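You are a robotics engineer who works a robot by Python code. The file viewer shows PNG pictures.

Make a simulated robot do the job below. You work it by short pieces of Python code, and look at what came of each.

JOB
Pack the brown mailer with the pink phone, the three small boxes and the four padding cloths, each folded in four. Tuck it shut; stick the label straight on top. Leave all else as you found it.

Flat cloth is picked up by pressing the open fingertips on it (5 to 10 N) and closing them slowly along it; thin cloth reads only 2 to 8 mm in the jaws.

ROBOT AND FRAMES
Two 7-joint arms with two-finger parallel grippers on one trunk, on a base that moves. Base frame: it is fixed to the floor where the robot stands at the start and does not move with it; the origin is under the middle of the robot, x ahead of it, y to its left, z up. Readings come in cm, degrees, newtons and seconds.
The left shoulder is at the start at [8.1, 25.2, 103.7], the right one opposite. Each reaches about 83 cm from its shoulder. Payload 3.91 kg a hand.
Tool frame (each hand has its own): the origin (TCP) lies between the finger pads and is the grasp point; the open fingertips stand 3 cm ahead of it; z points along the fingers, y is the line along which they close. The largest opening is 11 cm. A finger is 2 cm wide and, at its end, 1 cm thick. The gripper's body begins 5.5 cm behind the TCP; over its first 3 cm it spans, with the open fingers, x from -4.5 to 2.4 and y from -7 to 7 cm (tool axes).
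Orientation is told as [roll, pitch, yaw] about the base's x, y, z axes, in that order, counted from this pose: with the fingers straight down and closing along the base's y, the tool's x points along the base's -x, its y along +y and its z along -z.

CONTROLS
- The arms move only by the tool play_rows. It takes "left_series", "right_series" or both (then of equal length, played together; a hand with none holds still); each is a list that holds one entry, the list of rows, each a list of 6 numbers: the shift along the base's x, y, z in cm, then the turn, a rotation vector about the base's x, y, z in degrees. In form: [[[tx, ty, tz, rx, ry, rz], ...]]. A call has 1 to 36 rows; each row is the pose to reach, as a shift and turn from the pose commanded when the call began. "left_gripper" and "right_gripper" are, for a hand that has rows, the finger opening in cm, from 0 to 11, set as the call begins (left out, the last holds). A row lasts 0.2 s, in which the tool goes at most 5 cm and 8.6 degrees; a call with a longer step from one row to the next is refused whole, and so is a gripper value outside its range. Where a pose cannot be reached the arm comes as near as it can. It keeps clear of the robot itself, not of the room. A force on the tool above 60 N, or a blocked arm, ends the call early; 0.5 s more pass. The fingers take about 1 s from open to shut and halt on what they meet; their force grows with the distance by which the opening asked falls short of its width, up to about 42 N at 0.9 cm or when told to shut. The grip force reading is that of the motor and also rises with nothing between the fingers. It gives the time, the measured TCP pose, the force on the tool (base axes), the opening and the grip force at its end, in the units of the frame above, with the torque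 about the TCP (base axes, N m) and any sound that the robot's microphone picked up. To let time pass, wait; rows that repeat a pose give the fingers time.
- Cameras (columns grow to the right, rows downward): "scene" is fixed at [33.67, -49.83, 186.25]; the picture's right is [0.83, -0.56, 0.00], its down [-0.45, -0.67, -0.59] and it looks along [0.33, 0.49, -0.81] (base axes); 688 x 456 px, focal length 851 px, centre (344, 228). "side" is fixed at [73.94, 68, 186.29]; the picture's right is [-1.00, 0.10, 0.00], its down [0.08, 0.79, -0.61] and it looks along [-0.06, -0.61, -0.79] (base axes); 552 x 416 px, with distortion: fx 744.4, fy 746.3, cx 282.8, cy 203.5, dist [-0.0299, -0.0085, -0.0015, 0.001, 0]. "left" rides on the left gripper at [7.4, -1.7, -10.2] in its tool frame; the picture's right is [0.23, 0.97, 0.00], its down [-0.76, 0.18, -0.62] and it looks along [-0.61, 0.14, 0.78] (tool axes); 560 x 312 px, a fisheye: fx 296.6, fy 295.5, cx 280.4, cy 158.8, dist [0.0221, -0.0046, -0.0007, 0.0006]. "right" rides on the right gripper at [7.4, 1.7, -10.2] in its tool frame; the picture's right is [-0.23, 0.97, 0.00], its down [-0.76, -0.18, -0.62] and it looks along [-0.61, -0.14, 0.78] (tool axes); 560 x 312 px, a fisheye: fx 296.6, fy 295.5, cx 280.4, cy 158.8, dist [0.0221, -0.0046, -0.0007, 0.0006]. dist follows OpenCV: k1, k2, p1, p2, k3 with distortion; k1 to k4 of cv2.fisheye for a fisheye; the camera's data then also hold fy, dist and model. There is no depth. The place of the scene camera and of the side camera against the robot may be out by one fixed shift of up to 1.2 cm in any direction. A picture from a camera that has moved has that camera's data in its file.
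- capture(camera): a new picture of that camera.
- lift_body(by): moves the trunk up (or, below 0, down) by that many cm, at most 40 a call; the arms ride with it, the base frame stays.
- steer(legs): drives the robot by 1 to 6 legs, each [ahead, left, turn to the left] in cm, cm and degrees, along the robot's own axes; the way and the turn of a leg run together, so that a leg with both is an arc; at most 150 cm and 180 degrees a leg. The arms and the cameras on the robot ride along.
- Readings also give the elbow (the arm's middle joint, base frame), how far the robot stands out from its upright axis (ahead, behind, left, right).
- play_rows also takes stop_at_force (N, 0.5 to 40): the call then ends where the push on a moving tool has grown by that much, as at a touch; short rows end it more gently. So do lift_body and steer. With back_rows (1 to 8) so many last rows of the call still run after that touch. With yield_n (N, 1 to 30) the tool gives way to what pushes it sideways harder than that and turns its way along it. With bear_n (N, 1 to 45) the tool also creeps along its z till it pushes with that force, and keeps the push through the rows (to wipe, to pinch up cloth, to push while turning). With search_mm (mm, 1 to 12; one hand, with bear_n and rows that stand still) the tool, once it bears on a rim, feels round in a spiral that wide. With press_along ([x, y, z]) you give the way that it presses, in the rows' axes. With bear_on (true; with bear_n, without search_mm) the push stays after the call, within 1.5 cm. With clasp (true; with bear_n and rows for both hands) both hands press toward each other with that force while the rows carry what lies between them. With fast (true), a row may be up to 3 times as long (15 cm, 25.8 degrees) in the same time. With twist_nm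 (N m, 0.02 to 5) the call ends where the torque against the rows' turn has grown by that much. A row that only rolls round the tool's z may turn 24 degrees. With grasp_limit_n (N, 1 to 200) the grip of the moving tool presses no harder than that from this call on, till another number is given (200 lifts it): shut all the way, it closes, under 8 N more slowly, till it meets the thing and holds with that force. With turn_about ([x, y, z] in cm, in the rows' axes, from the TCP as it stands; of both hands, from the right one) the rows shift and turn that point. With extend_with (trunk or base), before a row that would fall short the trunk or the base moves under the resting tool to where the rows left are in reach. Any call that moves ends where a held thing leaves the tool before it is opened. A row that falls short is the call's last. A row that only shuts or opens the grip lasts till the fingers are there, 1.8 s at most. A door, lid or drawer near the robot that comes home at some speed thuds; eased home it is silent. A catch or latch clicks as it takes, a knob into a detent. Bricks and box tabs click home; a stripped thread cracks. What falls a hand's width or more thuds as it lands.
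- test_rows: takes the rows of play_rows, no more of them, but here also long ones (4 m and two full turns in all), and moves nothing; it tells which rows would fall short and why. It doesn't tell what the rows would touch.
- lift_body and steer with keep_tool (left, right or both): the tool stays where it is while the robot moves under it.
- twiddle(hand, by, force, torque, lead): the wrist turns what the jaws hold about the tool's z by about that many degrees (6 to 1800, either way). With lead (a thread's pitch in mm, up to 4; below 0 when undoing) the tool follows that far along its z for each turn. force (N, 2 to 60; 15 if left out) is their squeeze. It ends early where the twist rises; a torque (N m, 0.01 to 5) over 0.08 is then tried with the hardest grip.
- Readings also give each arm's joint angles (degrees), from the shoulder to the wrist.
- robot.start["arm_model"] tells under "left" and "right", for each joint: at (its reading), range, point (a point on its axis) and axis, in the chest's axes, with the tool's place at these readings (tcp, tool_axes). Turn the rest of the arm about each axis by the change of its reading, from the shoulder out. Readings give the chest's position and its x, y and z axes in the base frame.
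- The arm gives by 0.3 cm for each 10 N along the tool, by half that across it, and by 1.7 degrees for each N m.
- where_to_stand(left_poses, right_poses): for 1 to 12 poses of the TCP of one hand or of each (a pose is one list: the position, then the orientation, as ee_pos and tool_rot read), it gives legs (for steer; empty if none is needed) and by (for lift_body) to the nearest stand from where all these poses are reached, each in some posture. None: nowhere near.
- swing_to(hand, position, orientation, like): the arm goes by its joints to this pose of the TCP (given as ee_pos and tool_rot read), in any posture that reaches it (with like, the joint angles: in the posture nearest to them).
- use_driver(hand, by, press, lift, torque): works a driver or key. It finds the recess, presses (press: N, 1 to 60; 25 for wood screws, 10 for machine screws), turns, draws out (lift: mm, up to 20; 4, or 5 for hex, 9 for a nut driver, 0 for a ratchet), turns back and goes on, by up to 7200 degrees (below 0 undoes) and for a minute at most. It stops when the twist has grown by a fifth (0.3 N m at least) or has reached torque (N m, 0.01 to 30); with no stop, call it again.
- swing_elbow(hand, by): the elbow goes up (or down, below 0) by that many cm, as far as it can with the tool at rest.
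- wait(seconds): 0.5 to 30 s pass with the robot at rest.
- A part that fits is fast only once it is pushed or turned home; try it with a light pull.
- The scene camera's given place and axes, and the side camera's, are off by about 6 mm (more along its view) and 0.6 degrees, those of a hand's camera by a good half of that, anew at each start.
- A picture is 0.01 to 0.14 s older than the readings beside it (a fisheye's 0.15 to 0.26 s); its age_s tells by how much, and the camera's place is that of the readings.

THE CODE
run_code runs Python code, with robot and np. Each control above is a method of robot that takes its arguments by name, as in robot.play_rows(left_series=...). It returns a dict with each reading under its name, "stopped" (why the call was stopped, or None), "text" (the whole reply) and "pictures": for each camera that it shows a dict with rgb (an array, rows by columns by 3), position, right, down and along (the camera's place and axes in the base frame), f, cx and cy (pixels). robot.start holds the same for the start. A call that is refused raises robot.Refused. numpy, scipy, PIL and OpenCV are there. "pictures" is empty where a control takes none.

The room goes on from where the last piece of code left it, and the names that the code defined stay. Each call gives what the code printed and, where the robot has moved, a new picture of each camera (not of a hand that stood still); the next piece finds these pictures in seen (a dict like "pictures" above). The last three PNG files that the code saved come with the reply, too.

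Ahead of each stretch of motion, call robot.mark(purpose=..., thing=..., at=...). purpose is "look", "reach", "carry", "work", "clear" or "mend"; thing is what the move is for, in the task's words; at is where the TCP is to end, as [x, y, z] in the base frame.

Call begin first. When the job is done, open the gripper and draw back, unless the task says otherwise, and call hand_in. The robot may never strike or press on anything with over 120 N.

Request:
begin()

```text
The code runs in /workdir/runs/start0.
t: 0.0
left_ee_pos: [45.85, 19.62, 95.38]
left_tool_rot: [-0.2, -0.3, 0.1]
left_ft_force: [0.0, 0.0, 0.0]
left_ft_torque: [0.0, 0.0, 0.0]
left_width: 11.0
left_grip_force: 0.1
left_joint angles: [136.4, 46.3, -86.2, 115.0, -76.6, 97.7, -110.0]
left_elbow: [32.6, 47.21, 109.4]
right_ee_pos: [38.55, -20.06, 94.4]
right_tool_rot: [-0.2, -0.4, -0.4]
right_ft_force: [0.0, 0.0, 0.0]
right_ft_torque: [0.0, 0.0, 0.0]
right_width: 11.0
right_grip_force: 0.0
right_joint angles: [128.3, 50.8, -75.2, 130.6, -76.0, 102.0, -98.0]
right_elbow: [31.2, -49.2, 106.3]
trunk travel left (down, up): [-29.8, 21.6]
robot x, y, heading: [-0.2, 0.24, 0.1]
stands out: [51.0, 32.0, 54.0, 56.0]
chest position: [6.42, 0.01, 104.83]
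chest axes: [[0.8319, 0.0, -0.5549], [0.0, 1.0, 0.0], [0.5549, 0.0, 0.8319]]
at 0 s; pictures: scene, right, left, side
```

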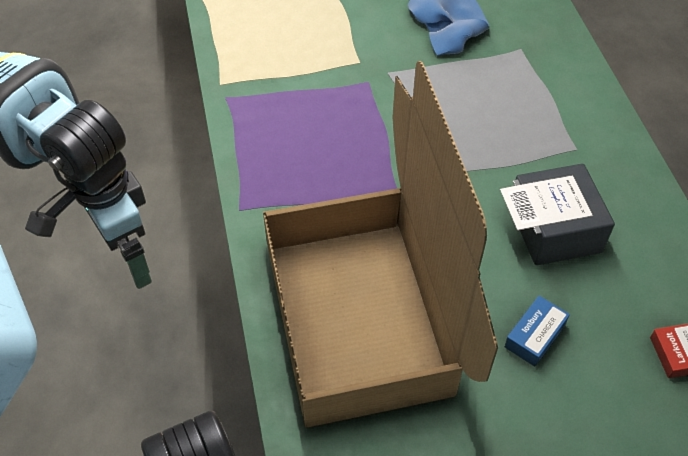

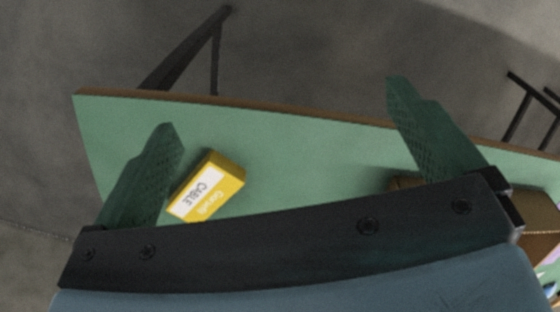

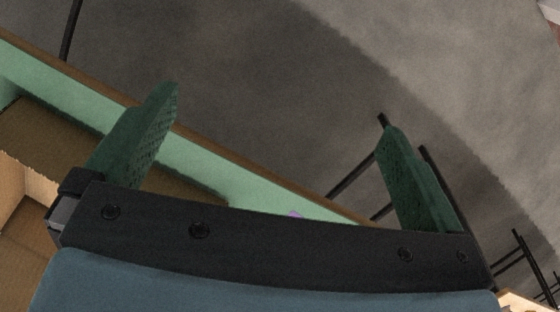

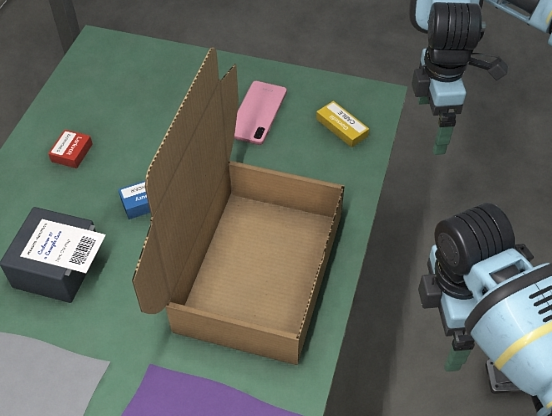

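```python
import numpy as np, cv2, json
from PIL import Image
S=robot.start
print(S.keys())
for k,v in S['pictures'].items():
    print(k,{a:(b if a!='rgb' else b.shape) for a,b in v.items()})
print(S['arm_model'])
def up(p,name,s=2,crop=None):
    im=p['rgb'] if isinstance(p,dict) else p
    if crop: im=im[crop[1]:crop[3],crop[0]:crop[2]]
    Image.fromarray(im).resize((int(im.shape[1]*s),int(im.shape[0]*s)),Image.LANCZOS).save(name)
up(S['pictures']['scene'],'a.png',2.5)
up(S['pictures']['side'],'b.png',3)
print([m for m in dir(robot) if not m.startswith('_')])
```

```text
dict_keys(['stopped', 'text', 't', 'left_ee_pos', 'left_tool_rot', 'left_ft_force', 'left_ft_torque', 'left_width', 'left_grip_force', 'left_joint angles', 'left_elbow', 'right_ee_pos', 'right_tool_rot', 'right_ft_force', 'right_ft_torque', 'right_width', 'right_grip_force', 'right_joint angles', 'right_elbow', 'trunk travel left (down, up)', 'robot x, y, heading', 'stands out', 'chest position', 'chest axes', 'pictures', 'arm_model'])
scene {'position': array([ 33.67, -49.83, 186.25]), 'right': array([ 0.8306, -0.5568,  0.    ]), 'down': array([-0.4493, -0.6703, -0.5906]), 'along': array([ 0.3289,  0.4906, -0.8069]), 'f': 850.9, 'cx': 344.0, 'cy': 228.0, 'age_s': 0.082, 'rgb': (456, 688, 3)}
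right {'position': array([ 31.07, -18.28, 104.33]), 'right': array([ 2.341e-01,  9.722e-01, -8.000e-04]), 'down': array([ 0.7567, -0.1817,  0.6279]), 'along': array([ 0.6104, -0.1476, -0.7783]), 'f': 296.6, 'cx': 280.4, 'cy': 158.8, 'fy': 295.5, 'dist': array([ 0.0221, -0.0046, -0.0007,  0.0006]), 'model': 'fisheye', 'age_s': 0.214, 'rgb': (312, 560, 3)}
left {'position': array([ 38.38,  17.97, 105.43]), 'right': array([-0.2282,  0.9736, -0.0035]), 'down': array([0.7588, 0.1801, 0.626 ]), 'along': array([ 0.6101,  0.1403, -0.7798]), 'f': 296.6, 'cx': 280.4, 'cy': 158.8, 'fy': 295.5, 'dist': array([ 0.0221, -0.0046, -0.0007,  0.0006]), 'model': 'fisheye', 'age_s': 0.22, 'rgb': (312, 560, 3)}
side {'position': array([ 73.94,  68.  , 186.29]), 'right': array([-0.9952,  0.0981,  0.    ]), 'down': array([ 0.0775,  0.7858, -0.6136]), 'along': array([-0.0602, -0.6106, -0.7896]), 'f': 744.4, 'cx': 282.8, 'cy': 203.5, 'fy': 746.3, 'dist': array([-0.0299, -0.0085, -0.0015,  0.001 ,  0.    ]), 'model': 'radial', 'age_s': 0.093, 'rgb': (416, 552, 3)}
{'left': {'at': [136.43, 46.25, -86.23, 114.95, -76.63, 97.66, -109.97], 'range': [[-66.0, 170.0], [-23.0, 147.0], [-147.0, 147.0], [2.0, 144.0], [-164.0, 164.0], [-115.0, 115.0], [-172.0, 172.0]], 'point': [[2.0, 18.2, 0.0], [2.0, 25.2, 0.0], [6.76, 32.41, 5.0], [19.21, 47.17, 18.38], [23.1, 39.12, 23.44], [27.41, 19.68, 29.77], [30.48, 19.66, 25.21]], 'axis': [[0.0, -1.0, 0.0], [-0.7245, 0.0, 0.6893], [-0.4767, -0.7224, -0.501], [0.7557, -0.0455, -0.6534], [-0.2062, 0.9303, -0.3032], [0.7795, 0.3435, 0.5238], [-0.5587, 0.0032, 0.8293]], 'slides': [False, False, False, False, False, False, False], 'tcp': [38.03, 19.62, 14.01], 'tool_axes': [[-0.8294, -0.0021, -0.5587], [0.0001, 1.0, -0.0038], [0.5587, -0.0032, -0.8293]]}, 'right': {'at':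 [128.28, 50.84, -75.15, 130.63, -75.98, 102.01, -98.04], 'range': [[-66.0, 170.0], [-23.0, 147.0], [-147.0, 147.0], [2.0, 144.0], [-164.0, 164.0], [-115.0, 115.0], [-172.0, 172.0]], 'point': [[2.0, -18.2, 0.0], [2.0, -25.2, 0.0], [6.95, -32.94, 3.91], [19.79, -49.17, 15.02], [21.79, -40.23, 19.67], [21.85, -20.0, 24.89], [24.93, -20.02, 20.34]], 'axis': [[0.0, -1.0, 0.0], [0.6194, 0.0, -0.785], [0.4958, -0.7754, 0.3912], [-0.7547, -0.1618, 0.6358], [0.0032, 0.9682, 0.2502], [-0.8194, 0.146, -0.5544], [0.56, -0.0027, -0.8285]], 'slides': [False, False, False, False, False, False, False], 'tcp': [32.5, -20.05, 9.15], 'tool_axes': [[-0.8284, 0.0061, -0.5601], [0.0066, 1.0, 0.0012], [0.56, -0.0027, -0.8285]]}}
['Refused', 'start']
at 0 s; pictures: a.png, b.png
```

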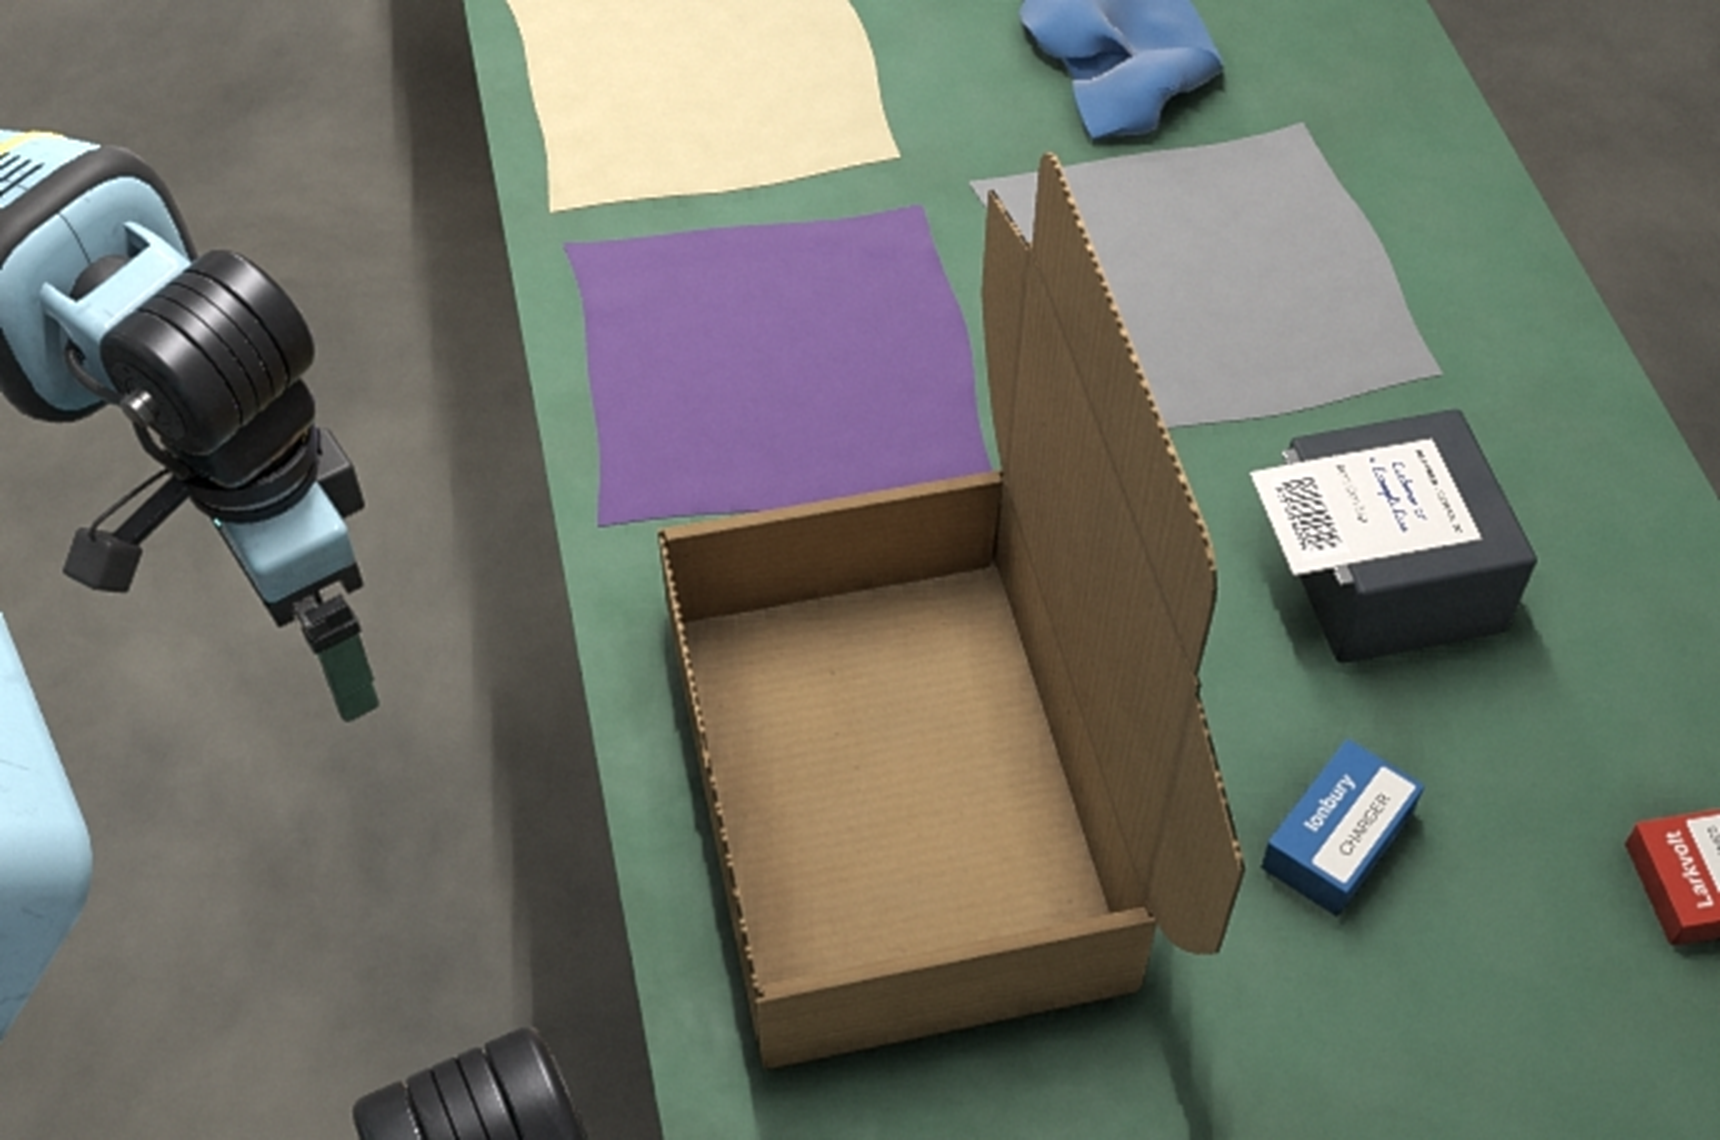

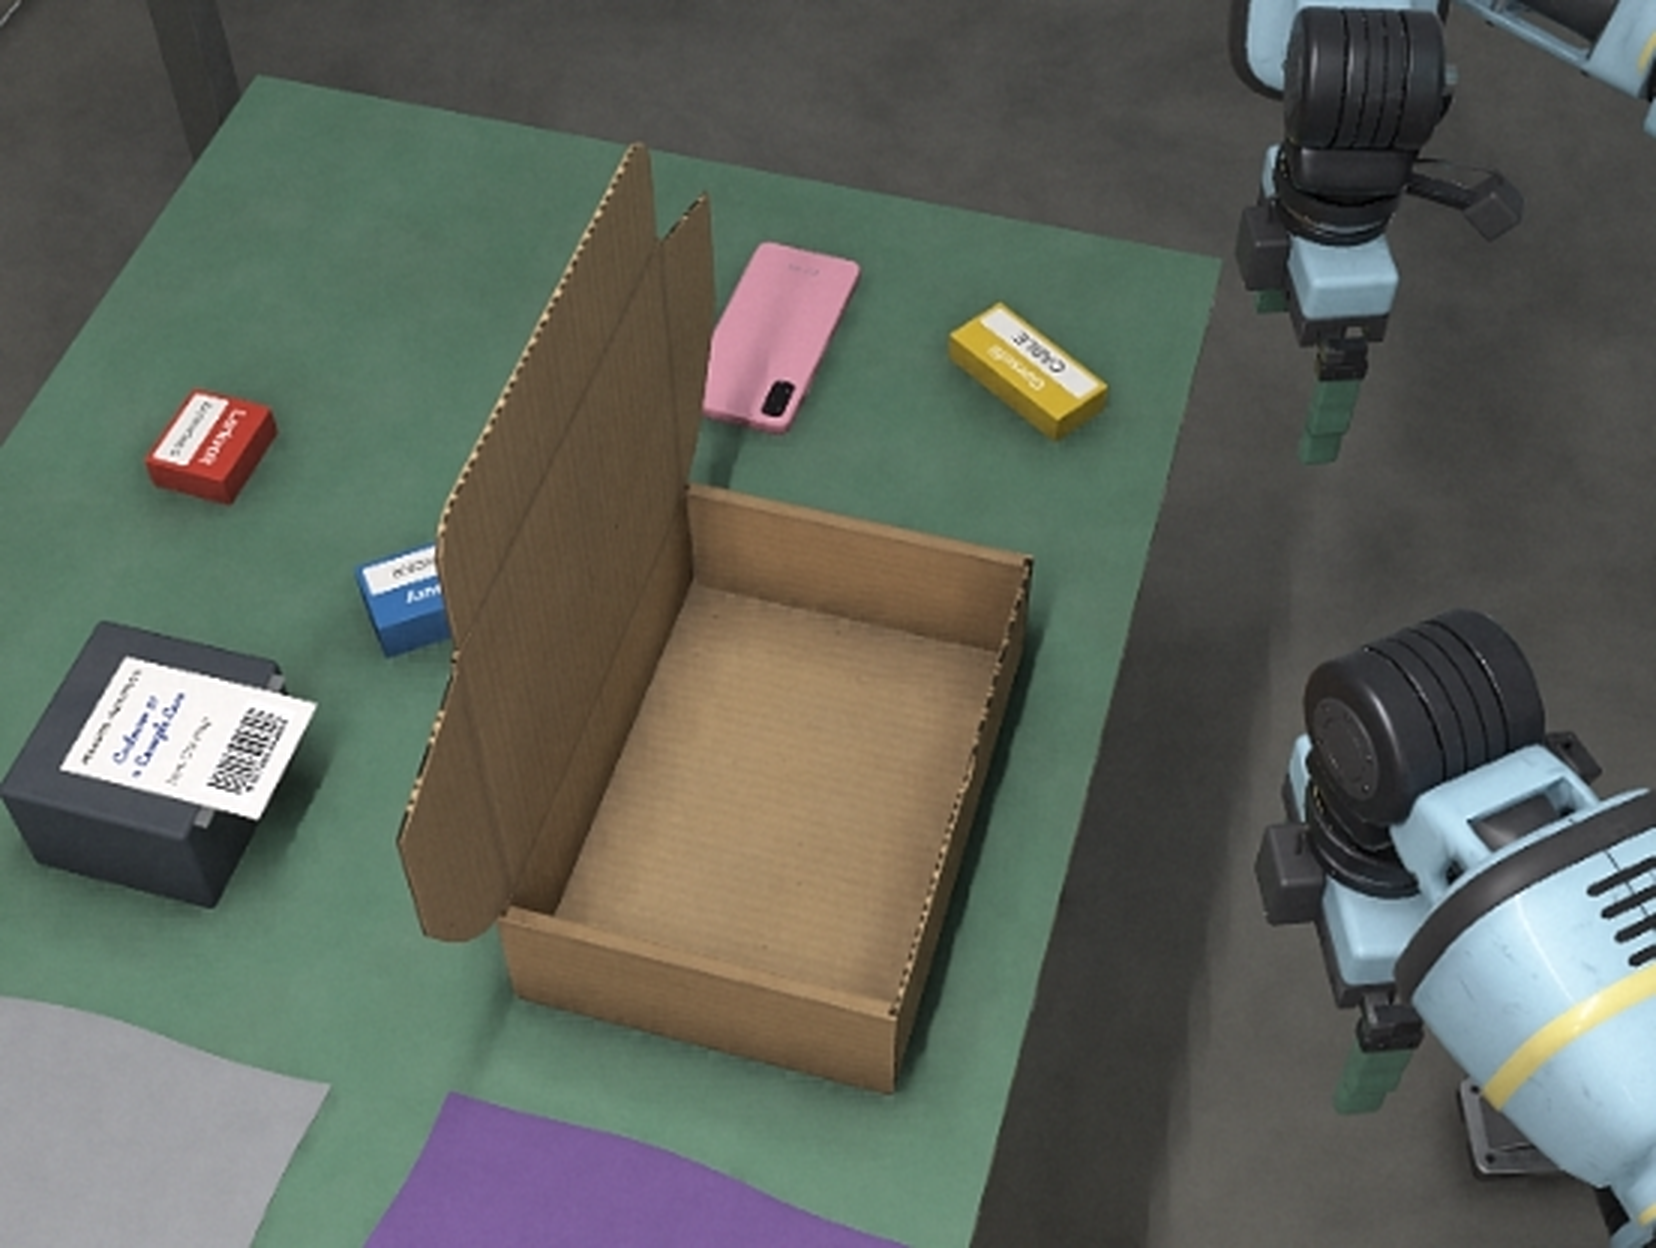

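```python
from scipy.spatial.transform import Rotation as Rot
def K_(c): return np.array([[c['f'],0,c['cx']],[0,c.get('fy',c['f']),c['cy']],[0,0,1.]])
def Rc(c):
    M=np.array([c['right'],c['down'],c['along']],float)
    u,s,vt=np.linalg.svd(M); return u@vt
def ray(c,uv):
    uv=np.array(uv,float).reshape(-1,1,2)
    m=c.get('model')
    if m=='fisheye': n=cv2.fisheye.undistortPoints(uv,K_(c),np.array(c['dist'],float).reshape(4,1))
    elif m=='radial': n=cv2.undistortPoints(uv,K_(c),np.array(c['dist'],float))
    else: n=cv2.undistortPoints(uv,K_(c),None)
    n=n.reshape(-1,2); d=np.c_[n,np.ones(len(n))]@Rc(c)
    d/=np.linalg.norm(d,axis=1)[:,None]
    return d if len(d)>1 else d[0]
def proj(c,P):
    P=np.array(P,float).reshape(-1,3); q=(P-c['position'])@Rc(c).T
    m=c.get('model')
    if m=='fisheye':
        r=np.hypot(q[:,0],q[:,1])+1e-12; th=np.arctan2(r,q[:,2]); k=c['dist']
        td=th*(1+k[0]*th**2+k[1]*th**4+k[2]*th**6+k[3]*th**8)
        o=np.c_[c['f']*td*q[:,0]/r+c['cx'],c['fy']*td*q[:,1]/r+c['cy']]
    else:
        o=cv2.projectPoints(q.reshape(-1,1,3),np.zeros(3),np.zeros(3),K_(c),np.array(c['dist'],float) if m=='radial' else None)[0].reshape(-1,2)
    return o if len(o)>1 else o[0]
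def onz(c,uv,z):
    d=np.atleast_2d(ray(c,uv)); o=c['position']+d*((z-c['position'][2])/d[:,2])[:,None]
    return o if len(o)>1 else o[0]
def tri(*obs):
    A=np.zeros((3,3));b=np.zeros(3);L=[]
    for c,uv in obs:
        d=ray(c,uv);M=np.eye(3)-np.outer(d,d);A+=M;b+=M@c['position'];L.append((M,c['position']))
    p=np.linalg.solve(A,b)
    return p,max(np.linalg.norm(M@(p-o)) for M,o in L)
np.set_printoptions(precision=2,suppress=True,linewidth=160)
sc=S['pictures']['scene'];sd=S['pictures']['side']
def A(x,y): return ((x+.5)/2.5-.5,(y+.5)/2.5-.5)
def B(x,y): return ((x+.5)/3-.5,(y+.5)/3-.5)
pts={'box FL top':((661,533),(897,1018)),'box FR top':((760,997),(1031,557)),'box BL top':((1001,473),(505,910)),'box BR top':((1150,912),(690,487)),
'inBL floor':((995,566),(553,915)),
'purple BR':((990,485),(450,1093)),'grey FR':((1085,440),(330,1085)),
'label FL':((1251,471),(258,819)),'label FR':((1297,574),(317,703)),'label BR':((1482,538),(124,657)),'label BL':((1432,438),(61,769)),
'lid top L':((1048,153),(440,520)),'lid top R':((1214,575),(638,145)),'wingL top':((992,190),(400,843)),'wingR top':((1243,866),(706,193)),
'lid creaseL':((1030,248),(455,660)),'lid creaseR':((1197,682),(660,240)),
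'prn BR top':((1536,560),(103,622)),'prn BL top':((1461,410),(2,793)),'red FLtop':((1636,823),(271,406)),'blue c':((1424,786),(356,568))}
for k,(a,b) in pts.items():
    p,e=tri((sc,A(*a)),(sd,B(*b)));print(k,p,round(e,2))
```

```text
box FL top [66.01 17.88 88.8 ] 0.69
box FR top [55.32 -9.81 89.01] 0.71
box BL top [84.79 10.38 89.24] 0.77
box BR top [ 74.2  -16.82  89.01] 0.64
inBL floor [82.88  7.92 84.23] 0.77
purple BR [88.57 15.62 80.11] 0.98
grey FR [95.02 14.81 80.87] 0.58
label FL [97.78  3.03 88.07] 0.72
label FR [95.1  -4.22 87.96] 0.69
label BR [105.77  -8.23  88.03] 0.76
label BL [108.41  -1.06  88.12] 0.7
lid top L [ 84.11   8.11 116.44] 0.79
lid top R [ 75.21 -15.22 115.59] 0.73
wingL top [ 87.37  16.43 105.61] 0.66
wingR top [ 72.09 -22.95 105.57] 0.64
lid creaseL [ 84.58   9.39 108.7 ] 0.76
lid creaseR [ 74.67 -15.97 108.85] 0.62
prn BR top [107.34 -11.03  87.8 ] 0.69
prn BL top [111.62  -0.17  87.69] 0.6
red FLtop [ 99.07 -26.59  87.98] 0.52
blue c [ 94.24 -17.25  83.35] 0.73
at 0 s; pictures: none, as the robot has not moved
```

```python
def ortho(c,z,x0,x1,y0,y1,s=10,yaw=0,org=(0,0),grid=5):
    # image up = +x, left = +y (in a frame turned by yaw about org)
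    xs=np.arange(x1,x0,-1/s);ys=np.arange(y1,y0,-1/s)
    X,Y=np.meshgrid(xs,ys,indexing='ij')
    a=np.radians(yaw)
    P=np.c_[org[0]+X.ravel()*np.cos(a)-Y.ravel()*np.sin(a),org[1]+X.ravel()*np.sin(a)+Y.ravel()*np.cos(a),np.full(X.size,z)]
    if c.get('model')=='fisheye': uv=proj(c,P)
    else:
        q=(P-c['position'])@Rc(c).T; x=q[:,0]/q[:,2];y=q[:,1]/q[:,2]
        if c.get('model')=='radial':
            k=c['dist'];r2=x*x+y*y;f=1+k[0]*r2+k[1]*r2**2
            x,y=x*f+2*k[2]*x*y+k[3]*(r2+2*x*x),y*f+k[2]*(r2+2*y*y)+2*k[3]*x*y
        uv=np.c_[c['f']*x+c['cx'],c.get('fy',c['f'])*y+c['cy']]
    uv=uv.reshape(X.shape+(2,)).astype(np.float32)
    im=cv2.remap(c['rgb'],uv[...,0],uv[...,1],cv2.INTER_CUBIC)
    if grid:
        ov=im.copy()
        for x in np.arange(np.ceil(x0/grid)*grid,x1,grid):
            r=int(round((x1-x)*s));cv2.line(ov,(0,r),(im.shape[1],r),(255,255,255),1)
        for y in np.arange(np.ceil(y0/grid)*grid,y1,grid):
            r=int(round((y1-y)*s));cv2.line(ov,(r,0),(r,im.shape[0]),(255,255,255),1)
        im=cv2.addWeighted(im,.75,ov,.25,0)
        for x in np.arange(np.ceil(x0/grid)*grid,x1,grid):
            cv2.putText(im,'%g'%x,(2,int((x1-x)*s)-2),0,.45,(255,255,0),1)
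        for y in np.arange(np.ceil(y0/grid)*grid,y1,grid):
            cv2.putText(im,'%g'%y,(int((y1-y)*s)+2,12),0,.45,(255,255,0),1)
    return im
def sv(im,n): Image.fromarray(im).save(n)
sv(ortho(sc,80.5,35,145,-60,90,10),'a.png')
sv(ortho(sd,80.5,35,145,-60,90,10),'b.png')
```

```text
at 0 s; pictures: a.png, b.png
```

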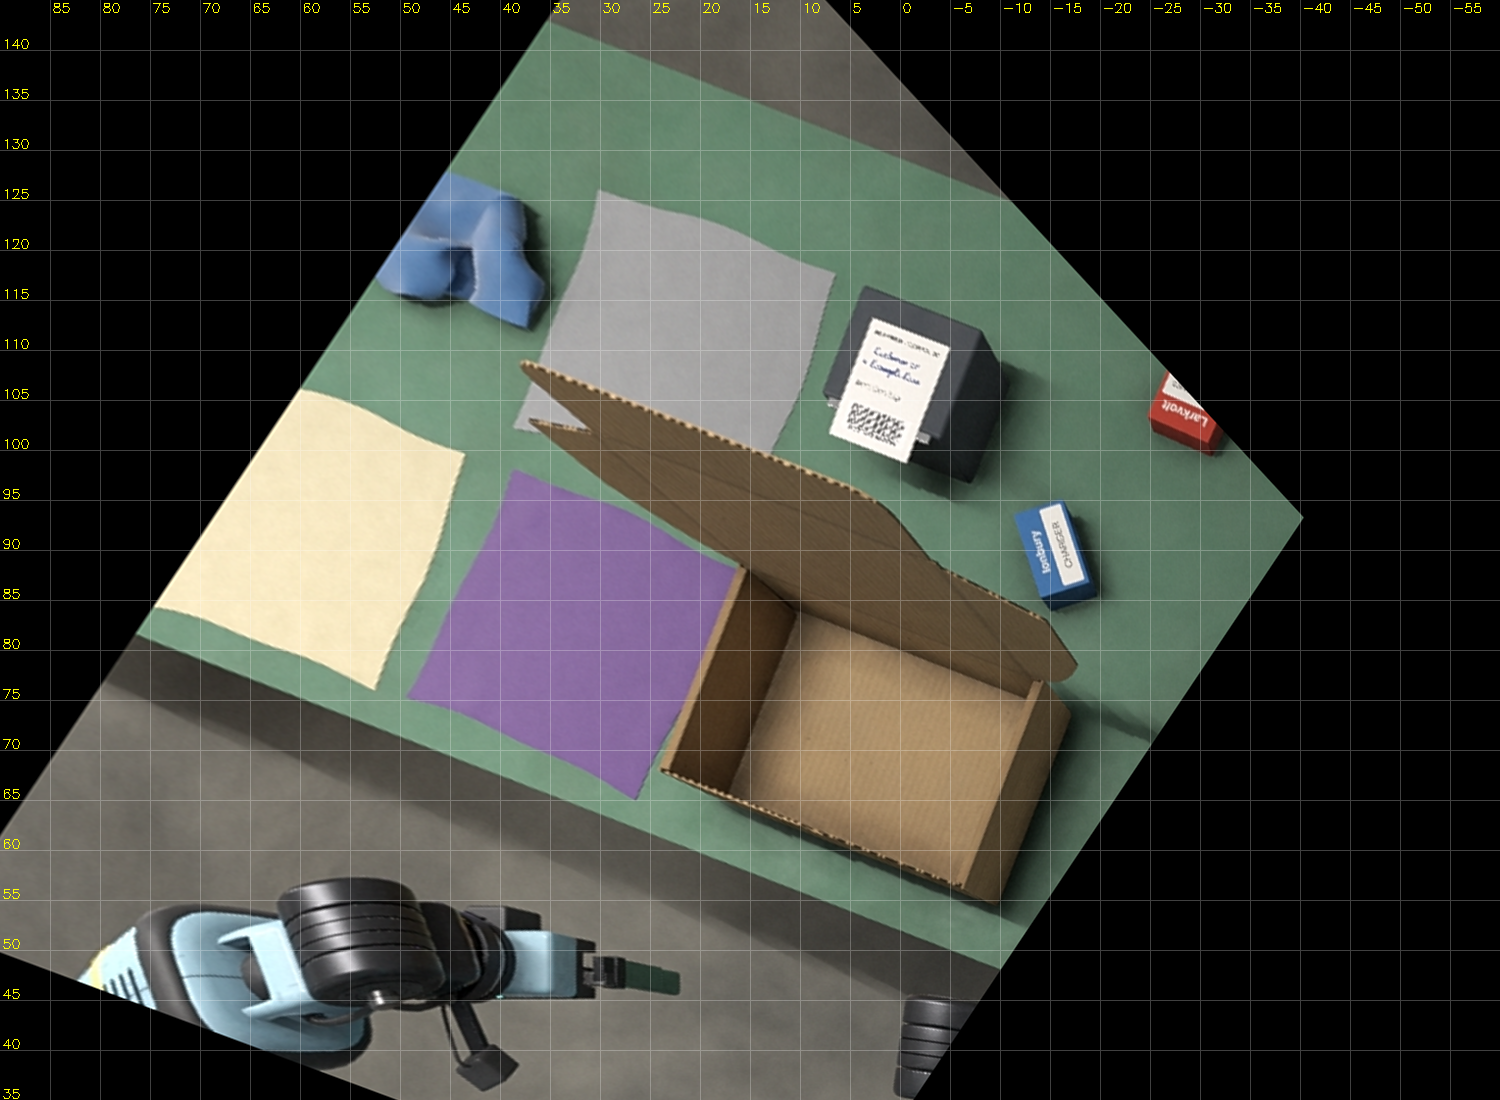

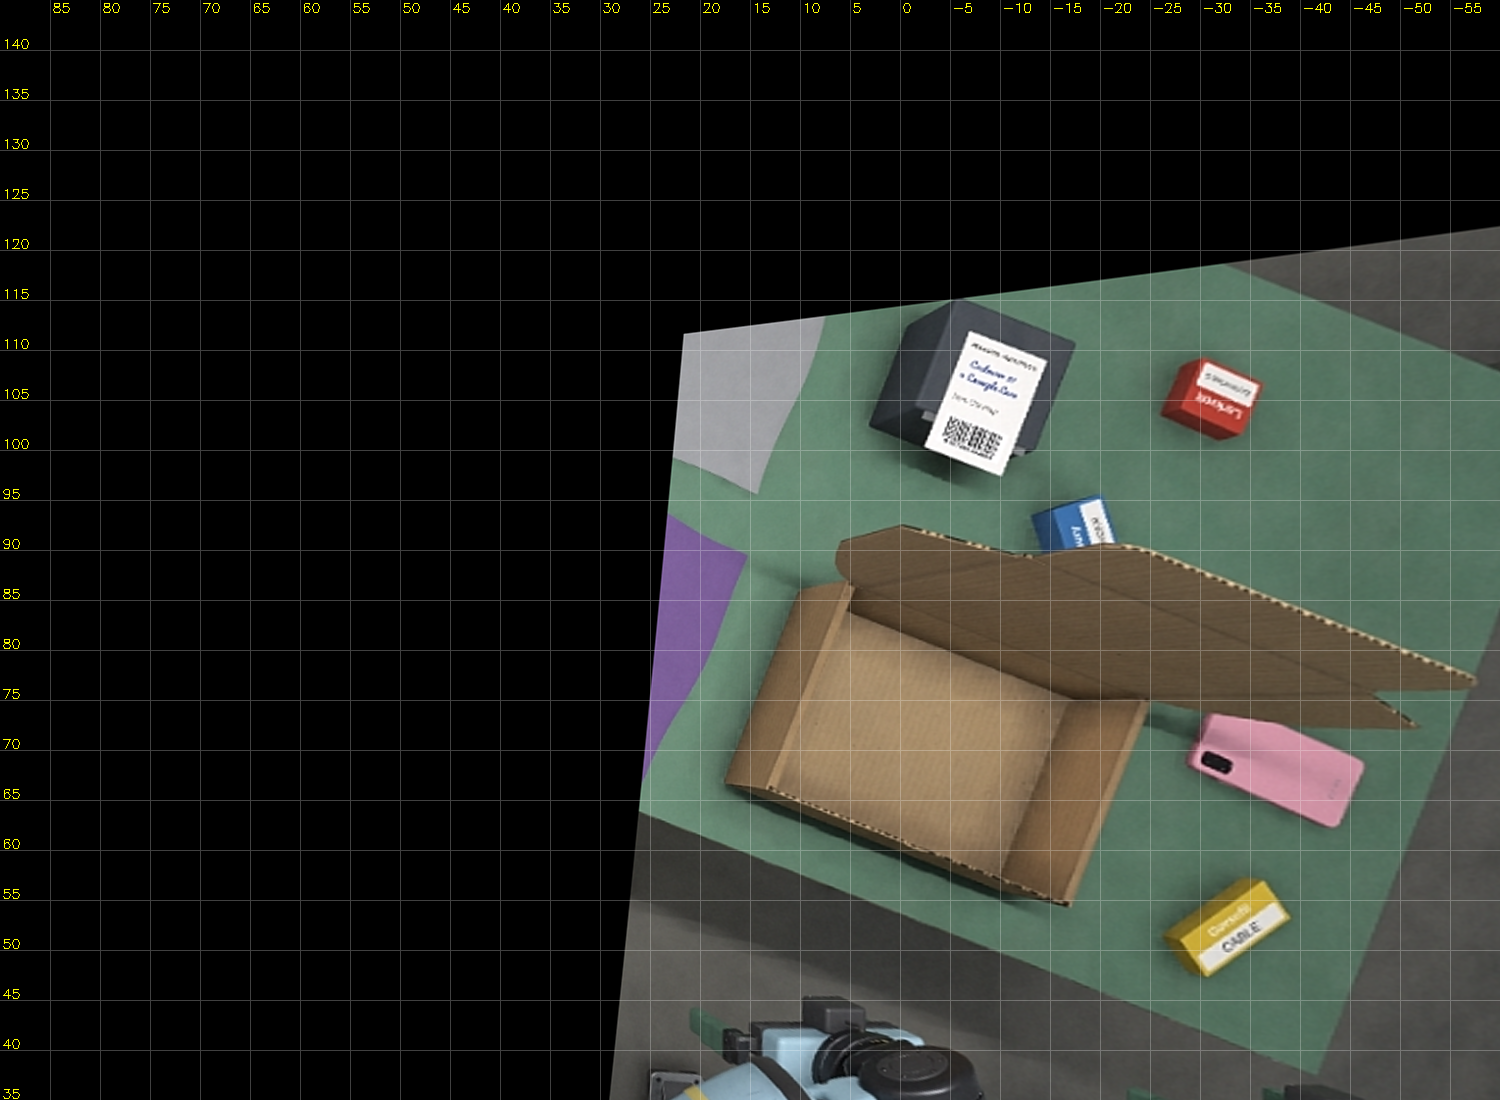

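```python
YAW=-21.2
RT=Rot.from_euler('z',YAW,degrees=True).as_matrix()
def W(p): return np.array(p,float)@RT.T      # table frame -> base frame
def T(p): return np.array(p,float)@RT        # base -> table
for k,(a,b) in pts.items():
    p,e=tri((sc,A(*a)),(sd,B(*b)));print(k,T(p))
sv(ortho(sc,80.5,40,125,-35,115,11,yaw=YAW),'a.png')
sv(ortho(sd,80.5,40,125,-35,115,11,yaw=YAW),'b.png')
def pose(p,yaw=0): return list(map(float,W(p)))+[0,0,YAW+yaw]
for name,L,R in [('grey',[pose([106,70,83]),pose([84,70,83])],[pose([106,50,83]),pose([84,50,83])]),
                 ('purple',[pose([74,70,83]),pose([53,70,83])],[pose([74,50,83]),pose([53,50,83])]),
                 ('items',None,[pose([108,8,83]),pose([58,-12,83]),pose([65,25,83])])]:
    try:
        kw={}
        if L: kw['left_poses']=L
        if R: kw['right_poses']=R
        r=robot.where_to_stand(**kw);print(name,r)
    except Exception as e: print(name,e)
```

```text
box FL top [55.08 40.54 88.8 ]
box FR top [55.13 10.86 89.01]
box BL top [75.3  40.33 89.24]
box BR top [75.26 11.16 89.01]
inBL floor [74.41 37.36 84.23]
purple BR [76.93 46.59 80.11]
grey FR [83.23 48.17 80.87]
label FL [90.06 38.18 88.07]
label FR [90.19 30.45 87.96]
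label BR [101.59  30.57  88.03]
label BL [101.46  38.22  88.12]
lid top L [ 75.48  37.98 116.44]
lid top R [ 75.62  13.01 115.59]
wingL top [ 75.51  46.91 105.61]
wingR top [ 75.51   4.67 105.57]
lid creaseL [ 75.46  39.35 108.7 ]
lid creaseR [ 75.39  12.11 108.85]
prn BR top [104.06  28.53  87.8 ]
prn BL top [104.13  40.2   87.69]
red FLtop [101.98  11.04  87.98]
blue c [94.1  17.99 83.35]
grey {'stopped': None, 'text': 'legs: [[60.0, 30.0, 0.0], [0.0, 0.0, -15.0]]\nby: 10.0', 'legs': [[60.0, 30.0, 0.0], [0.0, 0.0, -15.0]], 'by': 10.0, 'pictures': {}}
purple {'stopped': None, 'text': 'legs: [[37.5, 15.0, 0.0]]\nby: 0.0', 'legs': [[37.5, 15.0, 0.0]], 'by': 0.0, 'pictures': {}}
items {'stopped': None, 'text': 'legs: [[45.0, 7.5, 0.0], [0.0, 0.0, 15.0]]\nby: 20.0', 'legs': [[45.0, 7.5, 0.0], [0.0, 0.0, 15.0]], 'by': 20.0, 'pictures': {}}
at 0 s; pictures: scene, side, a.png, b.png
```

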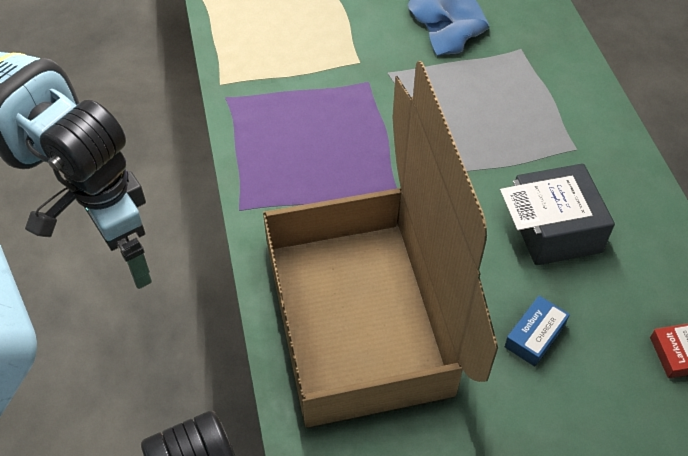

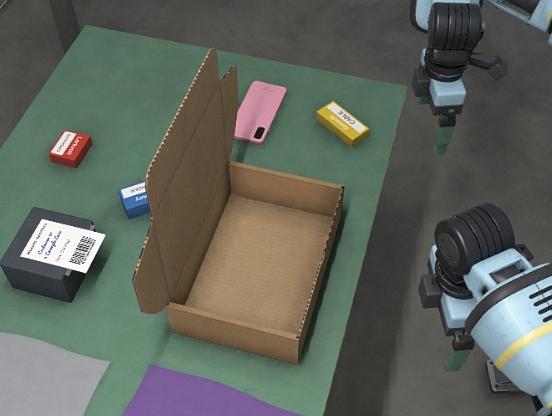

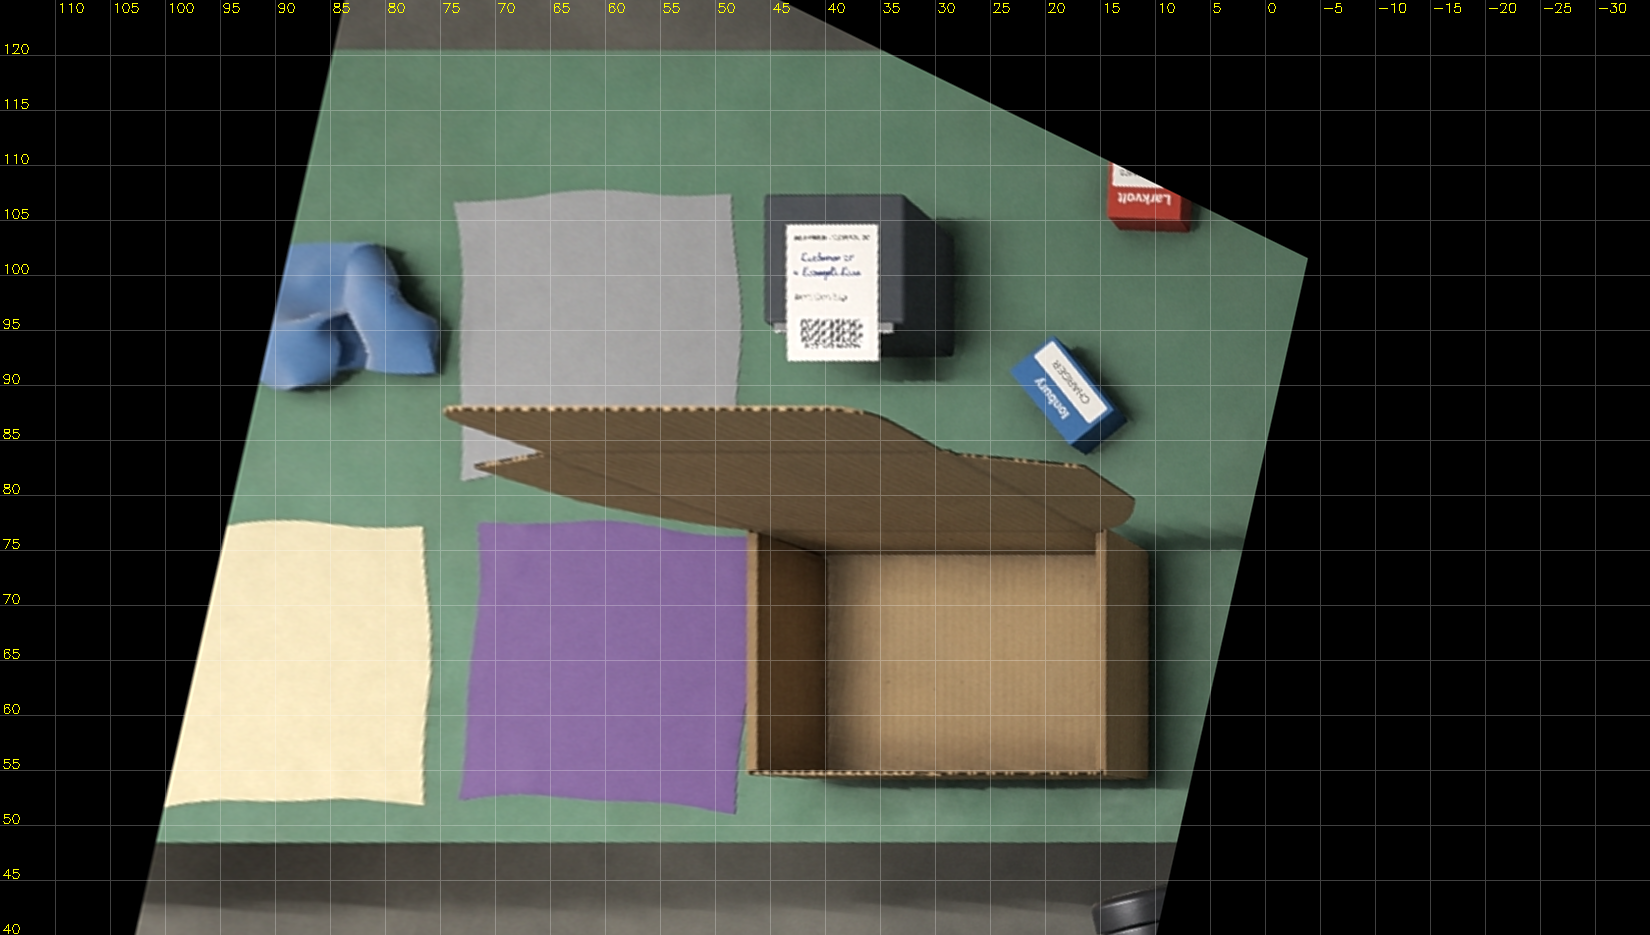

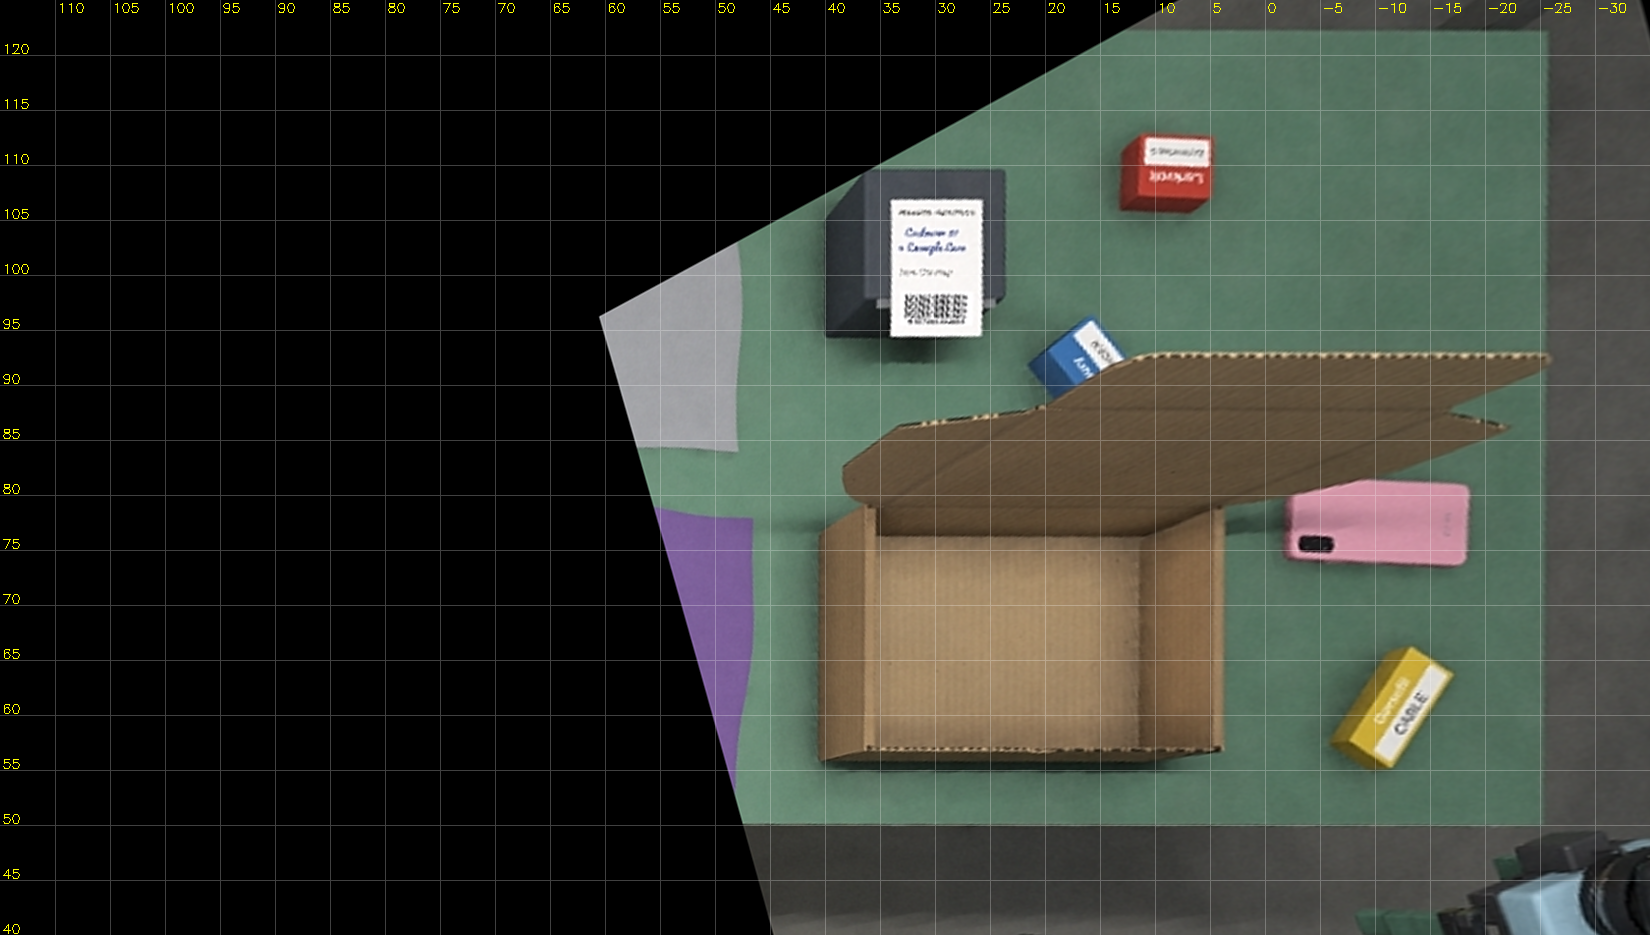

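```python
R0=np.diag([-1.,1,-1])
def Rtool(rpy): return Rot.from_euler('xyz',rpy,degrees=True).as_matrix()@R0
def rpy_of(R): return Rot.from_matrix(R@R0.T).as_euler('xyz',degrees=True)
def tips(st,h):
    p=np.array(st[h+'_ee_pos']);R=Rtool(st[h+'_tool_rot']);w=st[h+'_width']/2
    return [p+R@np.array([x,s*(w+y),3]) for s in(-1,1) for x in(-1,1) for y in (0,1)]
def crop_marks(c,P,center,half=30,s=10):
    x0,y0=int(center[0]-half),int(center[1]-half)
    im=cv2.resize(np.pad(c['rgb'],((100,100),(100,100),(0,0)))[y0+100:y0+100+2*half,x0+100:x0+100+2*half],None,fx=s,fy=s,interpolation=cv2.INTER_CUBIC)
    if P is not None:
      for u in np.atleast_2d(proj(c,P)):
        cv2.circle(im,(int((u[0]-x0+.5)*s),int((u[1]-y0+.5)*s)),2,(255,0,0),-1)
    return im,(x0,y0)
ims=[]
for c,h in((sc,'left'),(sd,'left'),(sd,'right')):
    P=tips(S,h);u=proj(c,P).mean(0);im,o=crop_marks(c,P,u,45,6);ims.append(im);print(o)
sv(np.hstack(ims),'a.png')
g=lambda im:(255*(im/255.)**0.6).astype(np.uint8)
sv(cv2.resize(np.hstack([g(S['pictures']['left']['rgb']),g(S['pictures']['right']['rgb'])]),None,fx=1.6,fy=1.6,interpolation=cv2.INTER_CUBIC),'b.png')
for z in (0,10,20,30): print(z,onz(sd,B(1462,1085),z),onz(sd,B(1478,1170),z))
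rc=S['pictures']['right']
for uv in [(228,8),(73,93),(510,75),(505,140)]:
    print(uv,T(onz(rc,uv,0)),T(onz(rc,uv,80.5)))
lc=S['pictures']['left']
for uv in [(382,117),(330,195),(65,55),(78,0),(422,148),(517,232)]:
    print(uv,T(onz(lc,uv,0)),T(onz(lc,uv,80.5)))
```

```text
(86, 209)
(401, 282)
(389, 80)
0 [  9.62 -16.37   0.  ] [10.36 -8.17  0.  ]
10 [ 13.07 -11.84  10.  ] [13.77 -4.08 10.  ]
20 [16.52 -7.31 20.  ] [17.18  0.01 20.  ]
30 [19.98 -2.78 30.  ] [20.6  4.1 30. ]
(228, 8) [ 55.37 -21.34   0.  ] [40.1  -9.36 80.5 ]
(73, 93) [ 93.69 -92.19   0.  ] [ 48.85 -25.54  80.5 ]
(510, 75) [ 57.19 100.91   0.  ] [40.51 18.57 80.5 ]
(505, 140) [ 90.74 119.94   0.  ] [48.18 22.91 80.5 ]
(382, 117) [ 55.95 100.8   -0.  ] [35.59 47.22 80.5 ]
(330, 195) [104.62 112.58   0.  ] [47.1  50.01 80.5 ]
(65, 55) [104.42 -29.9    0.  ] [47.05 16.32 80.5 ]
(78, 0) [ 78.53 -30.78   0.  ] [40.93 16.11 80.5 ]
(422, 148) [ 55.7  129.84   0.  ] [35.53 54.09 80.5 ]
(517, 232) [ 54.72 274.22  -0.  ] [35.3  88.23 80.5 ]
at 0 s; pictures: a.png, b.png
```

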